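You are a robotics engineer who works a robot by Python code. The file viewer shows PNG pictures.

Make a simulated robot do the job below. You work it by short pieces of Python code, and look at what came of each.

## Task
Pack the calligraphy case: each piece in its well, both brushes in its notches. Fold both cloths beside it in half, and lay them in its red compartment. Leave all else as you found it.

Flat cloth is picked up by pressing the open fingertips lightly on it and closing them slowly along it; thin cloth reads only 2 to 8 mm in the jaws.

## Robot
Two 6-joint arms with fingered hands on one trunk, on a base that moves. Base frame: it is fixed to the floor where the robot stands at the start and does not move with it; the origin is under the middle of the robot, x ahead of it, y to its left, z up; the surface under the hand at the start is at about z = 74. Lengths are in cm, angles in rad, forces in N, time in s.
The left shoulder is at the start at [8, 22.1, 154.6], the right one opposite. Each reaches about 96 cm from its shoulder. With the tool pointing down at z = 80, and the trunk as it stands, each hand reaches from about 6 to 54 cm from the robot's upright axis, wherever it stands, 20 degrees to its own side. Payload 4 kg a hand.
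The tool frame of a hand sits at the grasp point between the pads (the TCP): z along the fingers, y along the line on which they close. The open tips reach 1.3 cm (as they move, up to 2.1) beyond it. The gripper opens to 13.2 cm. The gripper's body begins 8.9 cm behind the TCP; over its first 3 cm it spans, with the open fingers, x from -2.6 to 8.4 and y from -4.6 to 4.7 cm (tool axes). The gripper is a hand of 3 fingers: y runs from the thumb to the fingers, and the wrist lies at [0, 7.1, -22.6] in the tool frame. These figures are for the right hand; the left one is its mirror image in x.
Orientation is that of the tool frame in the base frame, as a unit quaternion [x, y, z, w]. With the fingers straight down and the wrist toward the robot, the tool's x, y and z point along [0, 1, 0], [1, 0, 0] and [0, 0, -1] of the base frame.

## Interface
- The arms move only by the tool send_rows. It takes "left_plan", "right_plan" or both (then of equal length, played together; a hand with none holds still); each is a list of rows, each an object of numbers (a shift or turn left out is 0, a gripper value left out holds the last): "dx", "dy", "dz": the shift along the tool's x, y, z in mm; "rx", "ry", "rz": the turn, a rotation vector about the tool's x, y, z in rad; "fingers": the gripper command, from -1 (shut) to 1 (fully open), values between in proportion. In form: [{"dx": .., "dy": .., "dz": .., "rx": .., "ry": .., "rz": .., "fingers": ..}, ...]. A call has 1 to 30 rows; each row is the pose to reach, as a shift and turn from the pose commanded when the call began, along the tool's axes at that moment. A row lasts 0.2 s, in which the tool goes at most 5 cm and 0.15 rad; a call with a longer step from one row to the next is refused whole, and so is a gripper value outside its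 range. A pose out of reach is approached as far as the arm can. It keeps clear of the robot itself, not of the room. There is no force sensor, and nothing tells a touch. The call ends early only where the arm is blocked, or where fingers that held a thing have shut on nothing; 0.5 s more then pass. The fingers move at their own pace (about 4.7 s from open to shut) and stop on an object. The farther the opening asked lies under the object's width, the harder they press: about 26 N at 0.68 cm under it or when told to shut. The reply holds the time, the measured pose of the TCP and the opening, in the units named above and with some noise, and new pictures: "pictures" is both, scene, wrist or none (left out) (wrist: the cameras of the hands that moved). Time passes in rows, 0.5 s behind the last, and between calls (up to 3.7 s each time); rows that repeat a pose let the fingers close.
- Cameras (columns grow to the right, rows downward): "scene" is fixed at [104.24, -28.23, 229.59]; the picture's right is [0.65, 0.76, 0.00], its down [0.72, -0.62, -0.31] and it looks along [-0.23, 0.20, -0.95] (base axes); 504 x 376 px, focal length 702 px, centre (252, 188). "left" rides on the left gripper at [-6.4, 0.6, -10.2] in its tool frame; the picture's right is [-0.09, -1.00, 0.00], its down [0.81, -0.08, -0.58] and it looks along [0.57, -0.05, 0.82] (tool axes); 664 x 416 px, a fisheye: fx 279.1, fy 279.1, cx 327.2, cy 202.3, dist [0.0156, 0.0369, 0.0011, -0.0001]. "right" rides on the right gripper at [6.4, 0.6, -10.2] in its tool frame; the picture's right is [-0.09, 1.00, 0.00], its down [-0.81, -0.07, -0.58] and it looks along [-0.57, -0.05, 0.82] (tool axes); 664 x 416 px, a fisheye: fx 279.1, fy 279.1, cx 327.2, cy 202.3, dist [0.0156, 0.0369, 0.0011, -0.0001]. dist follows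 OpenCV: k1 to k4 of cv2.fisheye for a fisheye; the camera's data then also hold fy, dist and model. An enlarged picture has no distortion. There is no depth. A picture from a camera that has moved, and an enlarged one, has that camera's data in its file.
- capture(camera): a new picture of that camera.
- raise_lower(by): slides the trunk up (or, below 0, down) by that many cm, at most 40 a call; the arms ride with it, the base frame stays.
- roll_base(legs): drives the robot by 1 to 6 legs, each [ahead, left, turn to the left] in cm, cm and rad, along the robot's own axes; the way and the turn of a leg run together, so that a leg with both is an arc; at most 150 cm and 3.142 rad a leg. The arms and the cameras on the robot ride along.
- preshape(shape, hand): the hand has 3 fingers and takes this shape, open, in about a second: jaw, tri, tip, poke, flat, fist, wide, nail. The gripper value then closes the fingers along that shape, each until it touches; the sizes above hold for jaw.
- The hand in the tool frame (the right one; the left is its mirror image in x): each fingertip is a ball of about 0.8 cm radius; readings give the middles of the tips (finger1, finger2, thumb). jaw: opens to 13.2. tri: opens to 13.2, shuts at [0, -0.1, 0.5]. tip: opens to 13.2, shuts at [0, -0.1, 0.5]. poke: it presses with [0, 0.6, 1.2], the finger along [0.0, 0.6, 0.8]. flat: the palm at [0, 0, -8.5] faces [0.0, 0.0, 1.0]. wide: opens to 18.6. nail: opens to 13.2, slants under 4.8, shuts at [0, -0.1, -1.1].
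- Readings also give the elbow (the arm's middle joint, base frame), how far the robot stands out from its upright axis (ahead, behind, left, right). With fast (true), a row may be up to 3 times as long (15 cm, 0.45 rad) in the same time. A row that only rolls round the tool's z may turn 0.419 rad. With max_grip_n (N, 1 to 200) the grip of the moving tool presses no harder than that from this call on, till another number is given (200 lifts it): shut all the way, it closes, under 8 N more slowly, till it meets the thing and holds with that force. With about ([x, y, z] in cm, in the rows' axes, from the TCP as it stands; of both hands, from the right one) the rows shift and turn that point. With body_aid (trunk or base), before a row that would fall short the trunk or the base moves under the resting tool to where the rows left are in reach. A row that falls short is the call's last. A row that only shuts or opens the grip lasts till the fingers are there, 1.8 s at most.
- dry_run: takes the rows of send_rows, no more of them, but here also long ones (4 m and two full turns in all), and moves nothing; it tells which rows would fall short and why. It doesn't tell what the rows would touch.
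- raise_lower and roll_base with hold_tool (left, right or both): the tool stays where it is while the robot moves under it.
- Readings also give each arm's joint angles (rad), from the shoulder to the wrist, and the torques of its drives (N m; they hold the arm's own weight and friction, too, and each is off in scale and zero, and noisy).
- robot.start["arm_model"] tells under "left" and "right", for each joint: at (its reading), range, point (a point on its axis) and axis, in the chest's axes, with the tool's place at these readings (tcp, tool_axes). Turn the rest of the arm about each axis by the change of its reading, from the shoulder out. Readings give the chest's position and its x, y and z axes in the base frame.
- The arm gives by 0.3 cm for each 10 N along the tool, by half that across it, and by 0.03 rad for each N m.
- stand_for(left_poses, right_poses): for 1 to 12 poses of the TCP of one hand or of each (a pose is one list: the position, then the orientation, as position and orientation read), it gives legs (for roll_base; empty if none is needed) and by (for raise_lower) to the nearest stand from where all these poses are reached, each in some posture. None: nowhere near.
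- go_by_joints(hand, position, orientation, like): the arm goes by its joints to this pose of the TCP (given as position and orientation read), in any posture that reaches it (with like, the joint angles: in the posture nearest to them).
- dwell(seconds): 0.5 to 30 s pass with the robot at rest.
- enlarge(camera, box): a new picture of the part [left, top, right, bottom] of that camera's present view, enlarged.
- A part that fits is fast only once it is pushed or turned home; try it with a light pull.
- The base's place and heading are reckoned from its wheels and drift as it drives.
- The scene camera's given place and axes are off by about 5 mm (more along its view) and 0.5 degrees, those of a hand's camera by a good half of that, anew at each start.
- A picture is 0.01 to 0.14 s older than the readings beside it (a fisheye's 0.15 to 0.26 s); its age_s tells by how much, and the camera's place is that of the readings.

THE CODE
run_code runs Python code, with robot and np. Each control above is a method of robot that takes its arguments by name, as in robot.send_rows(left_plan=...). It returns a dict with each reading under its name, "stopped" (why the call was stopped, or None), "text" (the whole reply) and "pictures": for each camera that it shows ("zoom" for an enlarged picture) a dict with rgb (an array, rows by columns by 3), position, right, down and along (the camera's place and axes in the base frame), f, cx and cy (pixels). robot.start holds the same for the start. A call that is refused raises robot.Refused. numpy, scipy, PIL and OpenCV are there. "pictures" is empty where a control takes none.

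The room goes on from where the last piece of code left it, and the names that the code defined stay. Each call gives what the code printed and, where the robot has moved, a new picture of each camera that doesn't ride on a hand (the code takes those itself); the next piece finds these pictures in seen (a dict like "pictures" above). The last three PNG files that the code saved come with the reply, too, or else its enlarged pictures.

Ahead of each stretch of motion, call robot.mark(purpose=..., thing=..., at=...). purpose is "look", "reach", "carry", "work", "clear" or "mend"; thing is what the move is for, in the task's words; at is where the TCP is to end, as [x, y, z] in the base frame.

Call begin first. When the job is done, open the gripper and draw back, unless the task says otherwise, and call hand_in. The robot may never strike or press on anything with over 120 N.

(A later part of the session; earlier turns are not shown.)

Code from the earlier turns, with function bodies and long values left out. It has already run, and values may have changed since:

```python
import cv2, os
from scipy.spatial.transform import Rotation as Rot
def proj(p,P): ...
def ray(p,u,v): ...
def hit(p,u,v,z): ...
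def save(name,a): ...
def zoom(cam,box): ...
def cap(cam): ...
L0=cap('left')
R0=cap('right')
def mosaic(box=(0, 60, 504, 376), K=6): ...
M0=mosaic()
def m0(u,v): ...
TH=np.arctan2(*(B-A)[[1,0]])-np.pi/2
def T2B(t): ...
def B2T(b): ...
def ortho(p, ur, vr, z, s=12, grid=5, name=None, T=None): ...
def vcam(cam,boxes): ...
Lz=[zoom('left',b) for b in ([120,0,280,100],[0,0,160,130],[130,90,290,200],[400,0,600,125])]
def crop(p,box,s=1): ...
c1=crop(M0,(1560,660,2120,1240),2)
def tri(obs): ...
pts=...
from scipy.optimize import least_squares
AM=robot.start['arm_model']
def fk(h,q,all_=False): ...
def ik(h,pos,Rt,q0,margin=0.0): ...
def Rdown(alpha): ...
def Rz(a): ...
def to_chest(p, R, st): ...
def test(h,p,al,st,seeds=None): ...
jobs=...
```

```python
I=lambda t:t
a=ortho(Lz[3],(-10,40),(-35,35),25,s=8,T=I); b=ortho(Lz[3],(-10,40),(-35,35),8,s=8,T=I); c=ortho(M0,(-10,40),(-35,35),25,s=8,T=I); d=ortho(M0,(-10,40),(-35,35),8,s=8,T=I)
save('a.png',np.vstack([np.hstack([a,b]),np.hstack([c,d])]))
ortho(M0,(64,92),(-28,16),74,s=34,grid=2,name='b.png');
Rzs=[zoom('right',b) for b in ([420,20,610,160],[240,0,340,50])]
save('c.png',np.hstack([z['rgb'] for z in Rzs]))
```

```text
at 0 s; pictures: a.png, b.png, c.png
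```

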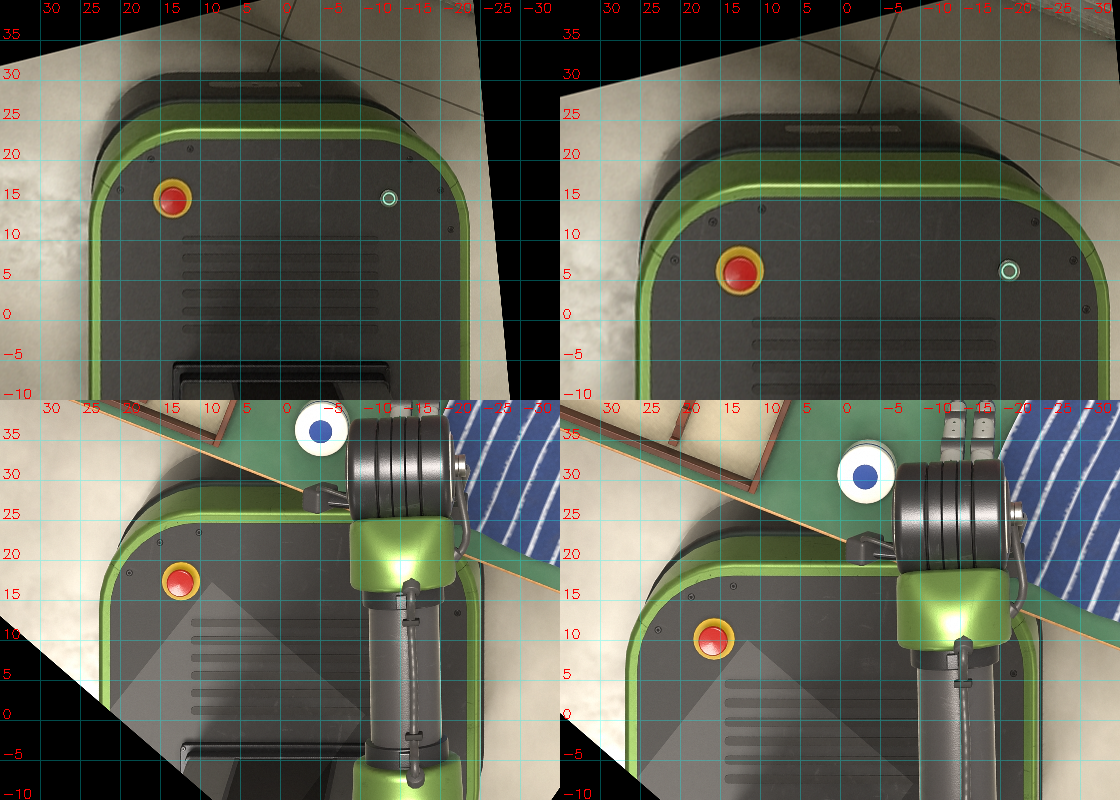

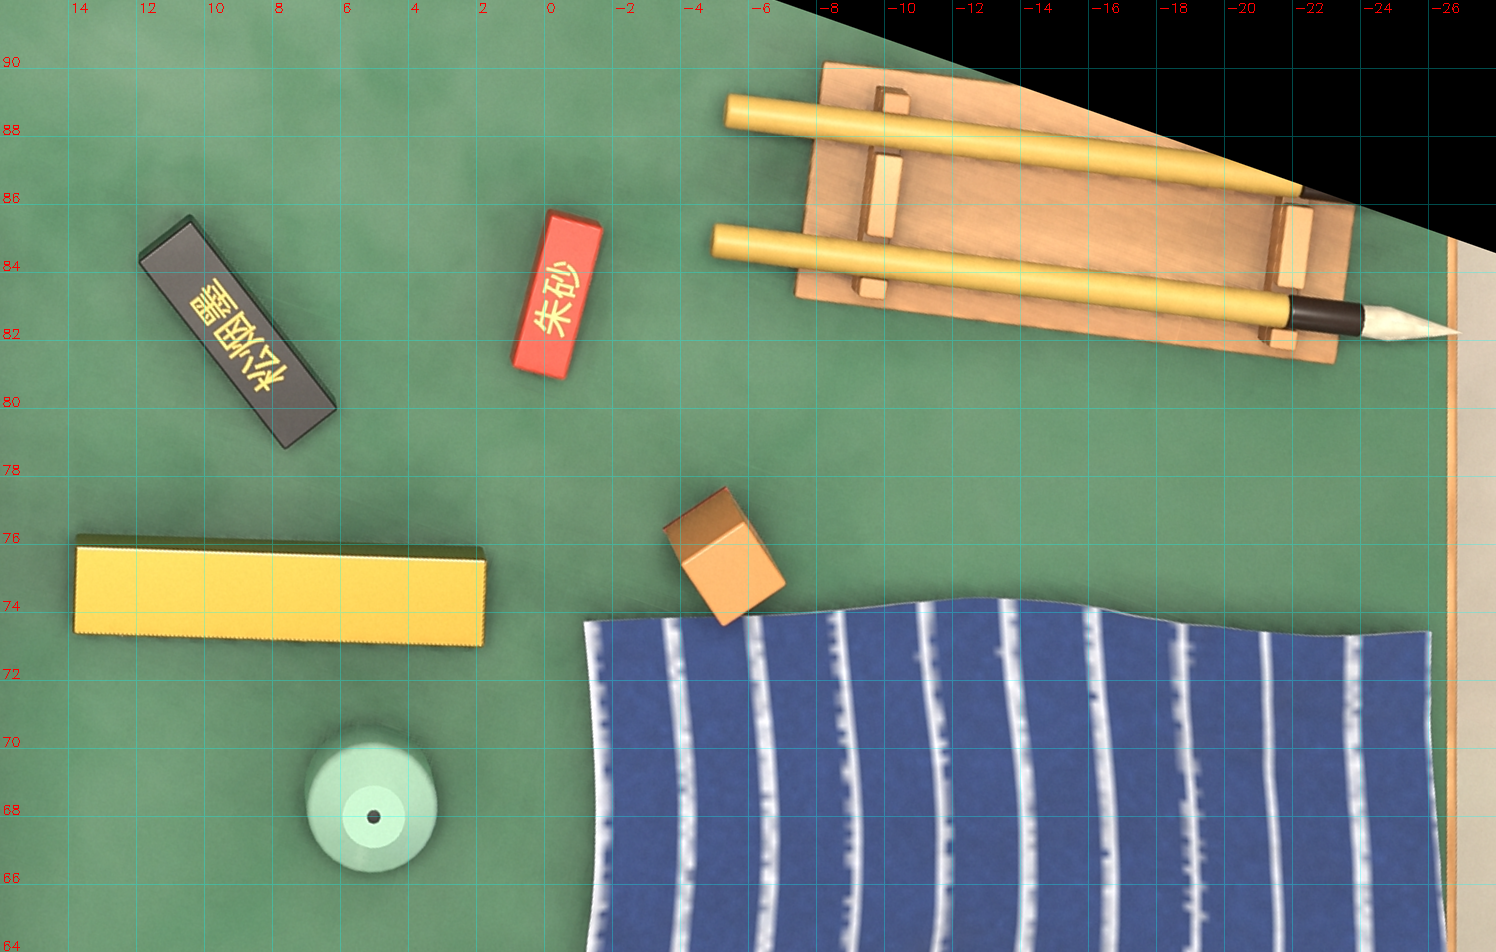

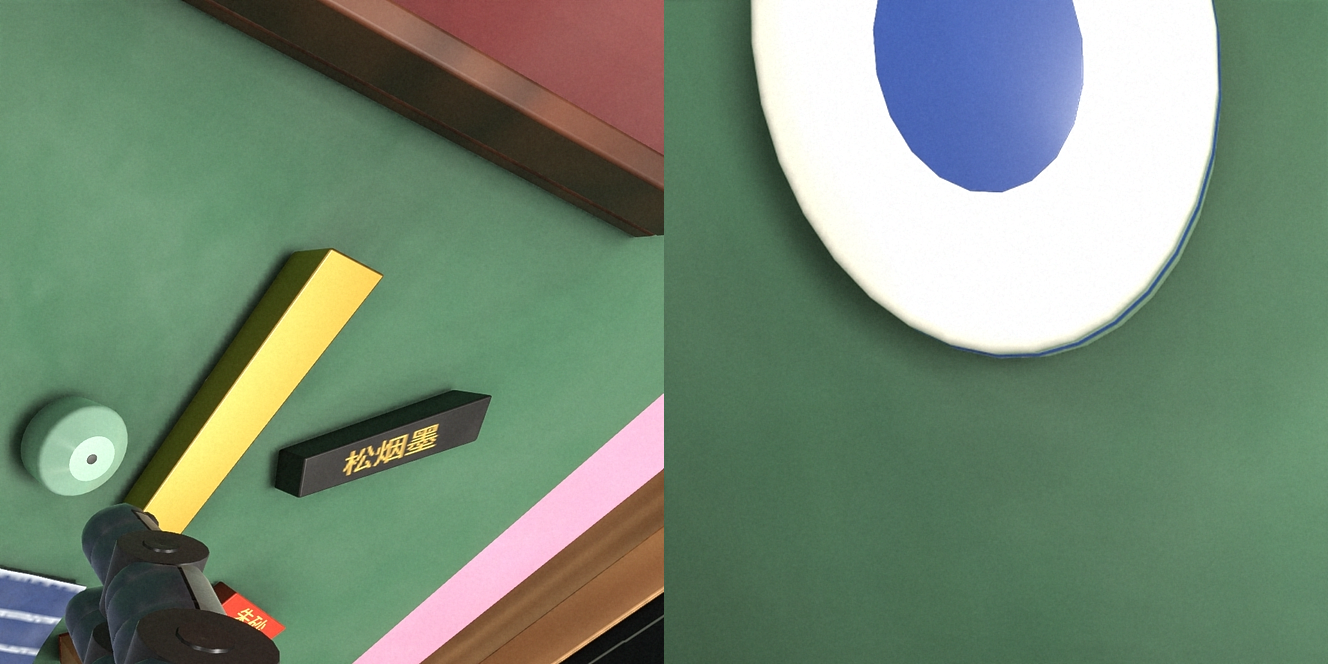

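```python
last=robot.start
def show(r,keys=('left','right')):
    global last; last=r
    print('t',r.get('clock'),'stopped',r.get('stopped'),'base',r.get('robot x, y, heading'),'chest',r.get('chest position'))
    for h in keys:
        if h+'_position' in r:
            R=Rz(-TH)@Rot.from_quat(r[h+'_orientation']).as_matrix()
            print(h,B2T(r[h+'_position']),'alpha %.1f'%np.degrees(np.arctan2(-R[1,1],-R[0,1])),'z',R[:,2].round(3),'open',r[h+'_opening'],'q',r[h+'_joint angles'],'tips',r[h+'_fingertips'])
robot.mark(purpose='reach',thing='calligraphy pieces on the table',at=list(T2B([69,-16,87.3])))
r=robot.roll_base(legs=[[16.75,0.9,TH]]); show(r); print(r['text'])
```

```text
t 6.0 stopped stopped in leg 1: the robot was blocked (the scanner: something stands in the base's way); the commanded pose is now the measured one base [15.46, -1.8, -0.345] chest [16.01, -2.04, 154.6]
left [66.   29.   84.32] alpha -178.4 z [-0. -0. -1.] open 13.19 q [0.03, 0.443, 0.0, 0.777, -0.019, -1.916, -0.03] tips [[-1.23, 7.3, 0.48], [1.18, 7.48, 0.52], [0.01, -7.51, 0.31]]
right [ 68.83 -14.28  87.33] alpha -178.3 z [-0.  0. -1.] open 13.19 q [-0.044, 0.454, 0.0, 0.855, 0.031, -2.005, 0.047] tips [[1.13, 7.45, 0.49], [-1.17, 7.45, 0.47], [0.02, -7.51, 0.37]]
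clock: 6.0
left_position: [72.04, 2.75, 84.32]
left_orientation: [0.819, 0.574, -0.001, -0.001]
left_opening: 13.19
left_shape: jaw
left_fingertips: [[-1.23, 7.3, 0.48], [1.18, 7.48, 0.52], [0.01, -7.51, 0.31]]
left_joint angles: [0.03, 0.443, 0.0, 0.777, -0.019, -1.916, -0.03]
left_joint torques: [1.11, 20.2, -0.01, 4.62, 0.07, -0.68, 0.06]
left_elbow: [49.2, 10.1, 122.4]
right_position: [58.78, -38.55, 87.33]
right_orientation: [0.818, 0.575, 0.0, -0.001]
right_opening: 13.19
right_shape: jaw
right_fingertips: [[1.13, 7.45, 0.49], [-1.17, 7.45, 0.47], [0.02, -7.51, 0.37]]
right_joint angles: [-0.044, 0.454, 0.0, 0.855, 0.031, -2.005, 0.047]
right_joint torques: [-0.28, 14.39, -0.77, 6.12, 0.06, -0.43, 0.22]
right_elbow: [34.6, -31.3, 122.6]
trunk travel left (down, up): [-79.9, 4.1]
robot x, y, heading: [15.46, -1.8, -0.345]
stands out: [66.0, 29.0, 30.0, 30.0]
chest position: [16.01, -2.04, 154.6]
chest axes: [[0.9405, -0.3398, -0.003], [0.3398, 0.9405, -0.0001], [0.0029, -0.0009, 1.0]]
stopped in leg 1: the robot was blocked (the scanner: something stands in the base's way); the commanded pose is now the measured one
at 6 s; pictures: scene
```

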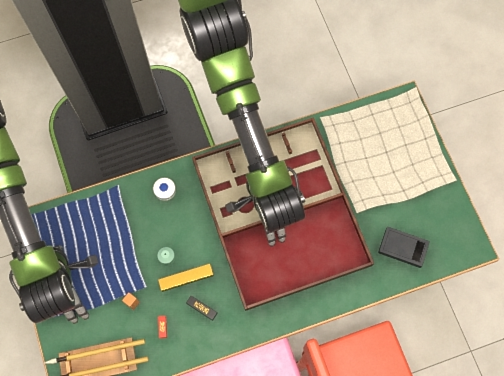

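```python
L1=cap('left'); R1=cap('right')
save('a.png',np.vstack([cv2.resize(p['rgb'],None,fx=1.6,fy=1.6,interpolation=cv2.INTER_CUBIC) for p in (L1,R1)]))
print(repr(L1['position'].tolist()),L1['right'].tolist(),L1['dist'].tolist())
def look(cam,base,Ps,pad=8):
    q=proj(base,T2B(np.array(Ps,float))); q=q.reshape(-1,2)
    H,W=(376,504) if cam=='scene' else (416,664)
    b=[max(0,q[:,0].min()-pad),max(0,q[:,1].min()-pad),min(W,q[:,0].max()+pad),min(H,q[:,1].max()+pad)]
    z=zoom(cam,b); z['cam']=cam; return z
def box3(u0,u1,v0,v1,z0,z1): return [(u,v,z) for u in (u0,u1) for v in (v0,v1) for z in (z0,z1)]
L1z=[look('left',L1,b) for b in (box3(55,68,18,28,74,75),box3(55,68,26,37,74,75),box3(55,68,35,49,74,75),box3(47,56,20,43,74,76))]
save('b.png',np.vstack([np.hstack([L1z[0]['rgb'],L1z[1]['rgb']]),np.hstack([L1z[2]['rgb'],L1z[3]['rgb']])]))
```

```text
[70.46, -3.45, 94.47] [-0.9676, 0.2523, 0.0021] [0.0156, 0.0369, 0.0011, -0.0001]
at 6 s; pictures: a.png, b.png
```

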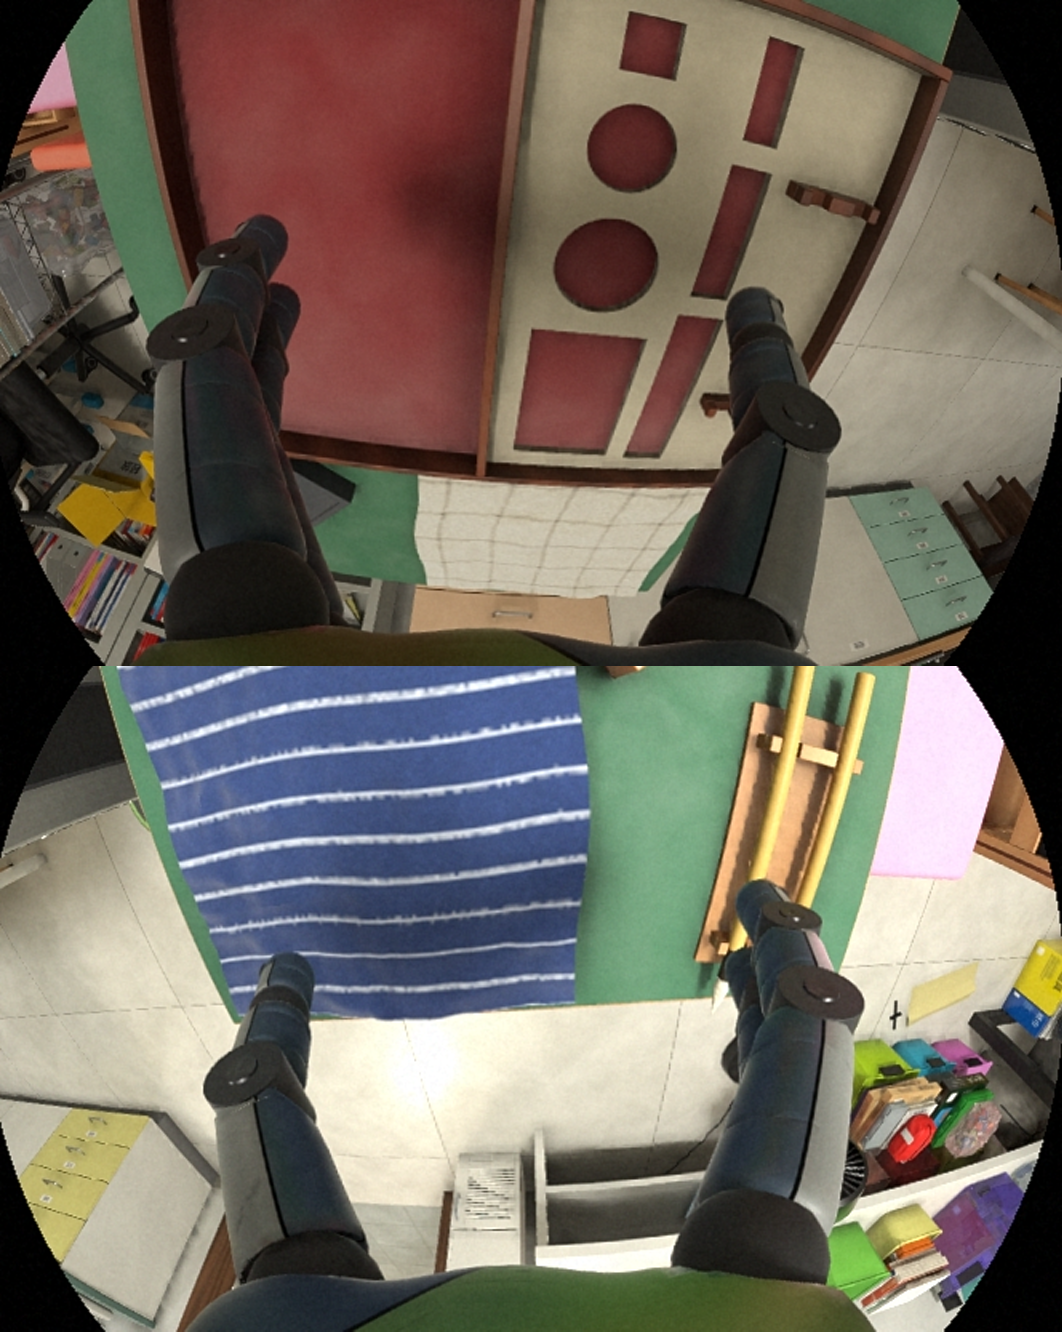

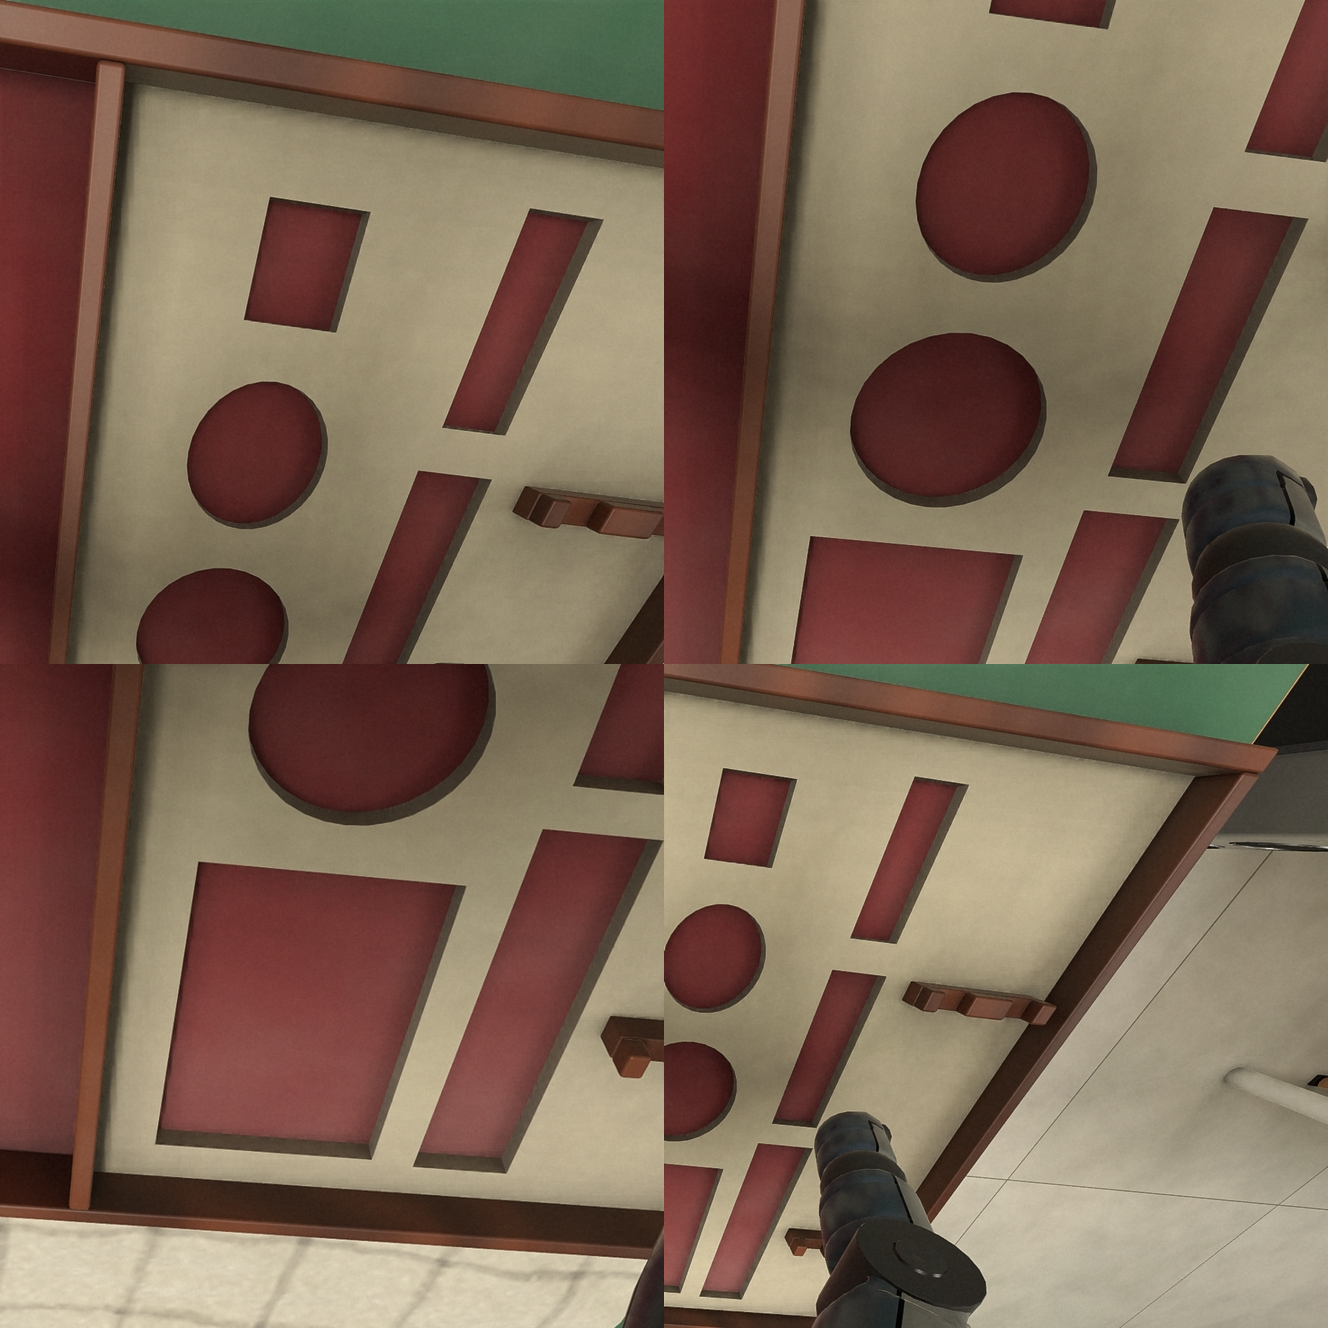

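```python
from scipy.spatial.transform import Slerp
from scipy.interpolate import PchipInterpolator
RT=Rz(TH)
def meas(r,h): return B2T(r[h+'_position']), RT.T@Rot.from_quat(r[h+'_orientation']).as_matrix()
CMD={h:meas(last,h) for h in ('left','right')}
ANG={'left':np.array([181.6,0,0]),'right':np.array([181.7,0,0])}
FING={'left':1.0,'right':1.0}
def Rof(a):
    # a=(alpha, lean about tool x, lean about tool y) in degrees
    a=np.r_[a,0,0][:3]
    return Rdown(a[0])@Rot.from_rotvec(np.radians([a[1],a[2],0])).as_matrix()
def fo(w): return float(np.clip(w/13.2*2-1,-1,1))
def path(h,wps,vmax=4.0,wmax=0.13,n=None,ease=True):
    # wps: (pos, angles or None, fingers or None[, slow factor]); smooth curve through them
    P=[np.r_[CMD[h][0],ANG[h],FING[h]]]; W=[]
    for w in wps:
        a=P[-1][3:6] if w[1] is None else np.r_[w[1],0,0][:3]
        f=P[-1][6] if len(w)<3 or w[2] is None else w[2]
        P.append(np.r_[w[0],a,f]); W.append(w[3] if len(w)>3 else 1)
    P=np.array(P); d=np.diff(P,axis=0)
    cost=lambda d:np.maximum(np.linalg.norm(d[:,:3],axis=1)/vmax,np.radians(np.linalg.norm(d[:,3:6],axis=1))/wmax)
    c=np.maximum(cost(d),1e-3); s=np.r_[0,np.cumsum(c)]
    f=PchipInterpolator(s,P,axis=0); ss=np.linspace(0,s[-1],600); D=f(ss)
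    seg=np.clip(np.searchsorted(s,ss[1:])-1,0,len(W)-1)
    t=np.r_[0,np.cumsum(np.maximum(cost(np.diff(D,axis=0)),1e-6)*np.array(W)[seg])]; T=t[-1]
    k=max(1,int(np.ceil(T+(2 if ease and T>2 else 0)))); n=max(k,n or 0)
    sp=np.ones(n)
    if ease and n>=4: sp[0]=sp[-1]=0.35; sp[1]=sp[-2]=0.7
    tt=np.cumsum(sp)/sp.sum()*T
    return [f(np.interp(x,t,ss)) for x in tt]
def rows(h,X):
    p0,R0=CMD[h]; out=[]
    for x in X:
        d=R0.T@(x[:3]-p0)*10; rv=Rot.from_matrix(R0.T@Rof(x[3:6])).as_rotvec()
        out.append(dict(dx=float(d[0]),dy=float(d[1]),dz=float(d[2]),rx=float(rv[0]),ry=float(rv[1]),rz=float(rv[2]),fingers=float(np.clip(x[6],-1,1))))
    return out
def state(h): return np.r_[CMD[h][0],ANG[h],FING[h]]
TIPS=[]
def play(left=None,right=None,dry=False,quiet=False,**kw):
    X={h:list(x) for h,x in (('left',left),('right',right)) if x is not None}
    n=max(len(x) for x in X.values())
    for h in X: X[h]+=[X[h][-1]]*(n-len(X[h]))
    if dry:
        idx=np.unique(np.round(np.linspace(0,n-1,min(n,30))).astype(int))
        r=robot.dry_run(**{h+'_plan':rows(h,[X[h][i] for i in idx]) for h in X}); print(n,r['text']); return r
    for i in range(0,n,30):
        r=robot.send_rows(**{h+'_plan':rows(h,X[h][i:i+30]) for h in X},**kw)
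        for h in X:
            x=X[h][i:i+30][-1]; CMD[h]=(x[:3].copy(),Rof(x[3:6])); ANG[h]=x[3:6].copy(); FING[h]=float(x[6])
            TIPS.append((h,r[h+'_shape'],r[h+'_opening'],r[h+'_fingertips']))
        if r['stopped'] or 'short' in r['text']:
            print('!!',r['text']); 
            if r['stopped']:
                for h in X: CMD[h]=meas(r,h)
            break
    global last; last=r
    if not quiet:
        show(r,X.keys())
        for h in X:
            p,R=meas(r,h); print('   err',h,p-CMD[h][0],np.degrees(Rot.from_matrix(R@CMD[h][1].T).as_rotvec()))
    return r
def stand(r=None):
    r=r or last; c=B2T(r['chest position']); ax=np.array(r['chest axes']).T
    return c,RT.T@ax
def check(h,X,dz=0,verbose=False):
    c,Q=stand(); c=c+[0,0,dz]; q=np.array(last[h+'_joint angles']); worst=0; Qs=[]
    for x in X:
        q,e=ik(h,Q.T@(x[:3]-c),Q.T@Rof(x[3:6]),q); worst=max(worst,e); Qs.append(q)
        if verbose: print(x,q,round(e,2))
    Qs=np.array(Qs); print(h,'n',len(X),'worst',round(worst,2),'min',Qs.min(0),'max',Qs.max(0))
print(last['chest axes'], stand())
XL=path('left',[((72,42,93),290)]); XR=path('right',[((69,-8,88),230),((66,6,93),325)])
check('left',XL); check('right',XR)
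play(XL,XR,dry=True);
```

```text
[[0.9405, -0.3398, -0.003], [0.3398, 0.9405, -0.0001], [0.0029, -0.0009, 1.0]] (array([ 15.64,   3.98, 154.6 ]), array([[ 1.  , -0.03,  0.  ],
       [ 0.03,  1.  ,  0.  ],
       [-0.  , -0.  ,  1.  ]]))
left n 17 worst 0.0 min [ 0.04  0.4   0.    0.74  0.   -1.93  0.  ] max [ 0.42  0.48  0.    1.1   0.69 -1.58  1.46]
right n 22 worst 0.0 min [-0.63  0.21  0.    0.81 -0.7  -1.99 -1.82] max [-0.06  0.48  0.    1.38  0.01 -1.39  0.01]
22 every row is in reach
left fingertips at the last pose, as now bent (base frame): [[83.6, 20.1, 92.6], [81.2, 20.1, 92.6], [82.0, 5.2, 92.7]]
right fingertips at the last pose, as now bent (base frame): [[58.4, -13.1, 92.6], [60.4, -11.8, 92.6], [67.6, -24.9, 92.7]]
at 6 s; pictures: scene
```

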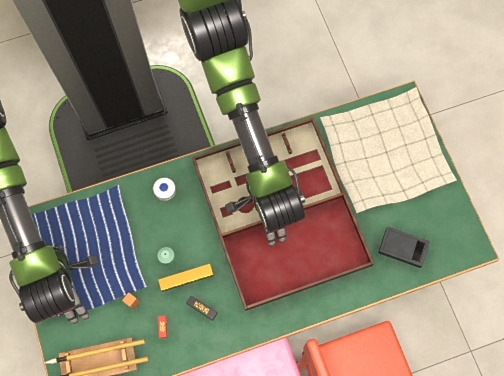

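```python
R1z=[look('right',R1,b) for b in (box3(82,91,-13,-4,74,77),box3(80,90,-28,-17,74,77))]
R1['cam']='right'; L1['cam']='left'
XL=path('left',[((72,42,93),290)],n=22); XR=path('right',[((69,-8,88),230,fo(11)),((66,6,93),325,fo(7))])
robot.mark(purpose='reach',thing='inkstone and paperweight',at=list(T2B([66,6,93])))
r=play(XL,XR)
r=robot.raise_lower(by=-31,hold_tool='both'); show(r)
L2=cap('left'); R2=cap('right'); L2['cam']='left'; R2['cam']='right'
save('a.png',np.vstack([cv2.resize(p['rgb'],None,fx=1.6,fy=1.6,interpolation=cv2.INTER_CUBIC) for p in (L2,R2)]))
save('b.png',np.hstack([z['rgb'] for z in R1z]))
```

```text
t 11.5 stopped None base [15.46, -1.8, -0.345] chest [15.98, -1.88, 154.6]
left [71.86 41.97 93.11] alpha -70.2 z [-0. -0. -1.] open 13.19 q [0.415, 0.391, 0.0, 1.129, 0.693, -1.595, 1.464] tips [[-1.23, 7.3, 0.48], [1.18, 7.48, 0.52], [0.01, -7.51, 0.31]]
right [65.91  6.02 93.08] alpha -34.9 z [-0. -0. -1.] open 6.94 q [-0.628, 0.204, 0.0, 1.395, -0.672, -1.398, -1.824] tips [[1.13, 4.31, 0.52], [-1.23, 4.32, 0.47], [-0.01, -4.47, 0.37]]
   err left [-0.14 -0.03  0.11] [-0.08  0.21 -0.19]
   err right [-0.09  0.02  0.08] [-0.14  0.18  0.14]
t 14.8 stopped None base [15.46, -1.8, -0.345] chest [15.96, -1.88, 136.38]
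left [71.85 41.93 93.21] alpha -70.2 z [-0. -0. -1.] open 13.19 q [0.415, 0.44, 0.0, 1.595, 0.771, -1.981, 1.813] tips [[-1.23, 7.3, 0.48], [1.18, 7.48, 0.52], [0.01, -7.51, 0.31]]
right [65.9   5.96 93.17] alpha -34.9 z [-0. -0. -1.] open 6.94 q [-0.628, 0.286, 0.0, 1.826, -0.682, -1.803, -2.145] tips [[1.13, 4.31, 0.52], [-1.23, 4.32, 0.47], [-0.01, -4.47, 0.37]]
at 15 s; pictures: scene, a.png, b.png
```

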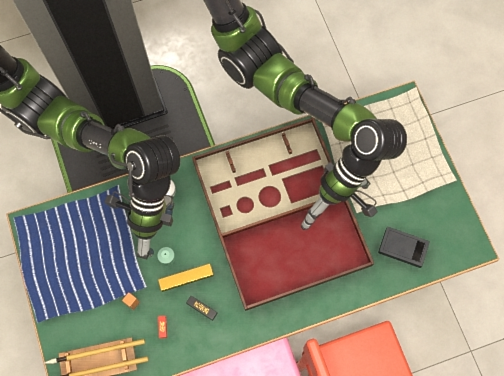

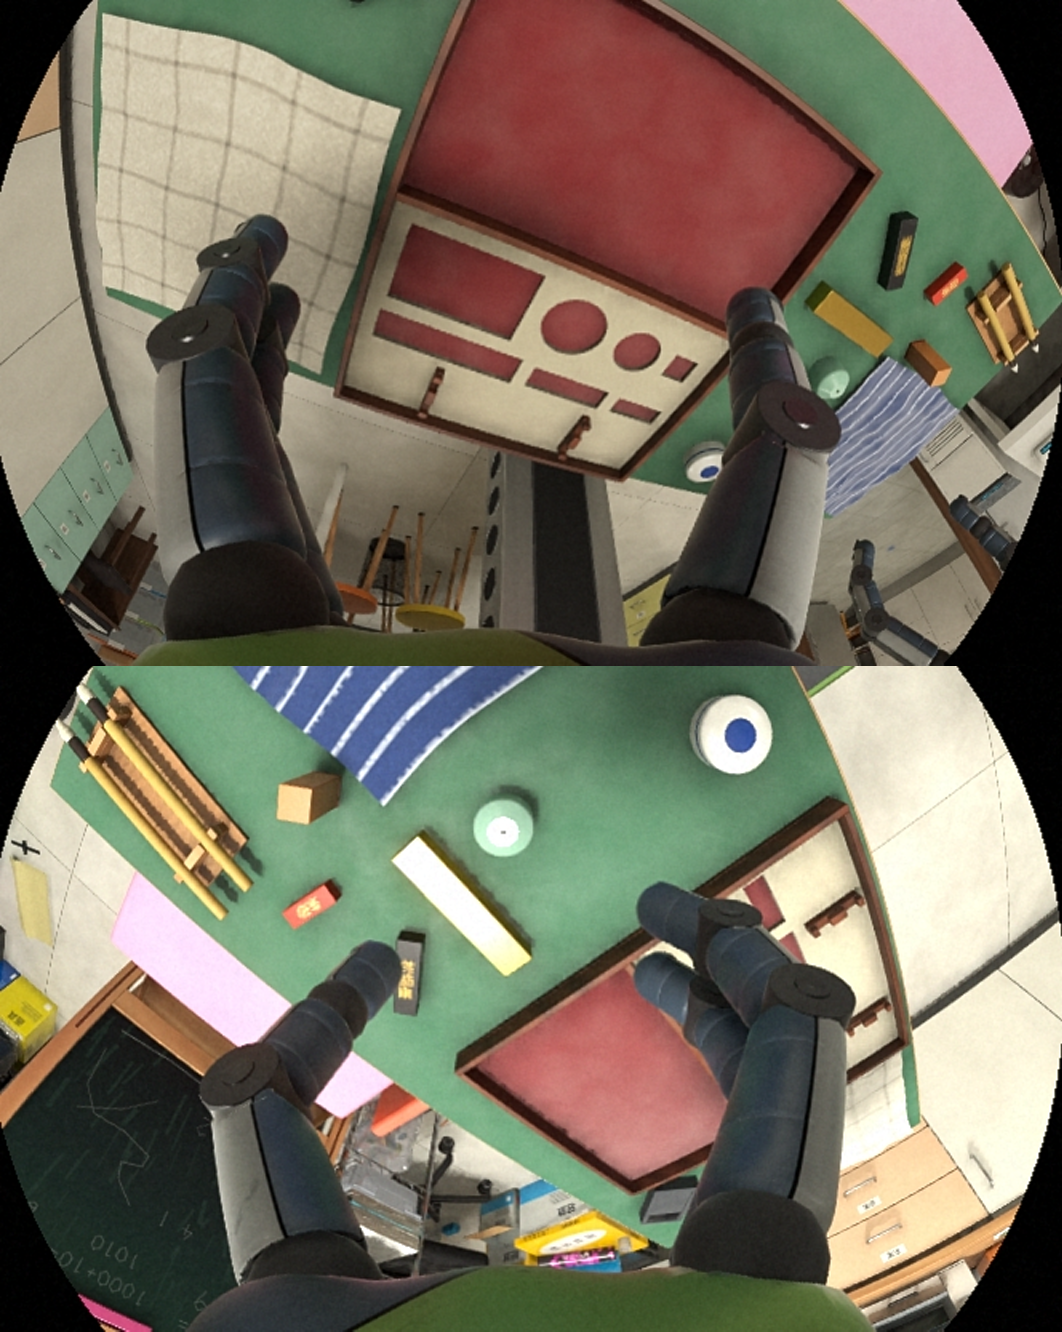

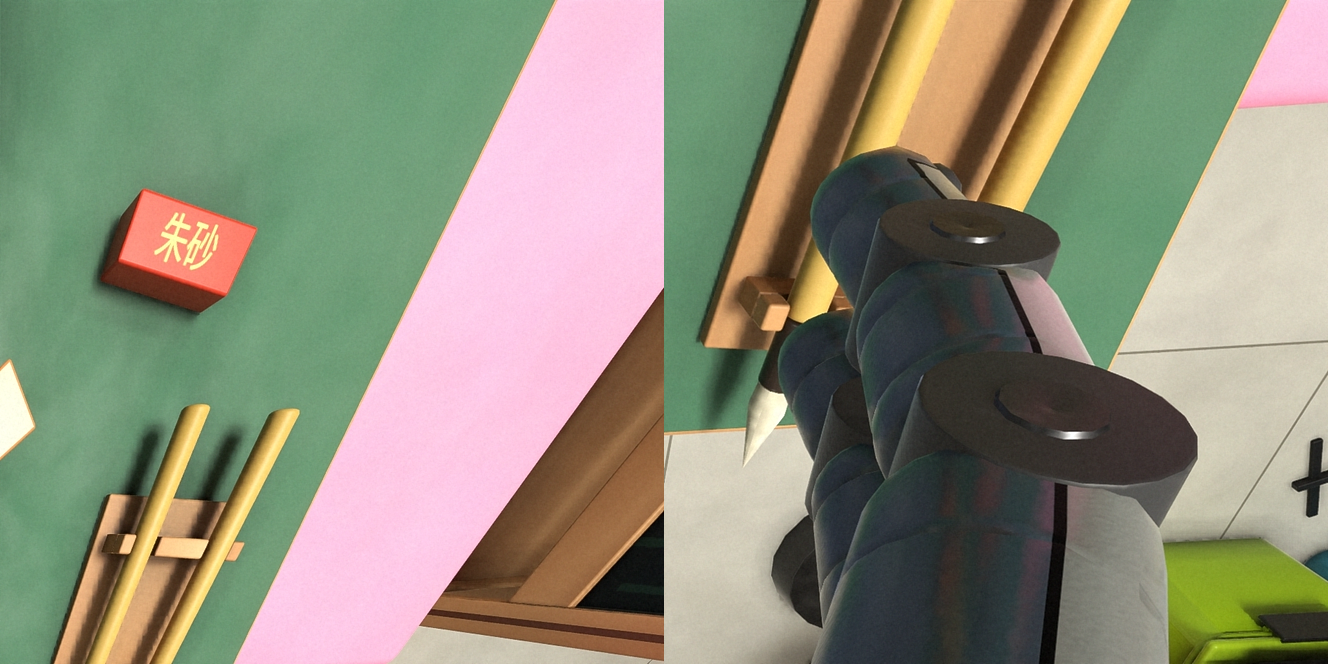

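```python
def grid(ps,nc=2):
    ims=[p['rgb'] if isinstance(p,dict) else p for p in ps]
    H=max(i.shape[0] for i in ims); W=max(i.shape[1] for i in ims)
    ims=[np.pad(i,((0,H-i.shape[0]),(0,W-i.shape[1]),(0,0))) for i in ims]
    while len(ims)%nc: ims.append(np.zeros_like(ims[0]))
    return np.vstack([np.hstack(ims[i:i+nc]) for i in range(0,len(ims),nc)])
def zb(cam,b,s=1.6,dy=0):
    z=zoom(cam,[b[0]/s,(b[1]-dy)/s,b[2]/s,(b[3]-dy)/s]); z['cam']=cam; return z
L2z=[zb('left',b) for b in ((325,200,560,430),(510,280,735,490),(780,140,980,400),(940,240,1060,390))]
R2z=[zb('right',b,dy=666) for b in ((720,790,930,1060),(360,780,560,1030),(170,750,380,950),(680,680,790,790),(40,670,200,830),(440,960,740,1210))]
save('a.png',grid(L2z)); save('b.png',grid(R2z[:4])); save('c.png',grid(R2z[4:]))
P2=dict(last)
```

```text
at 15 s; pictures: a.png, b.png, c.png
```

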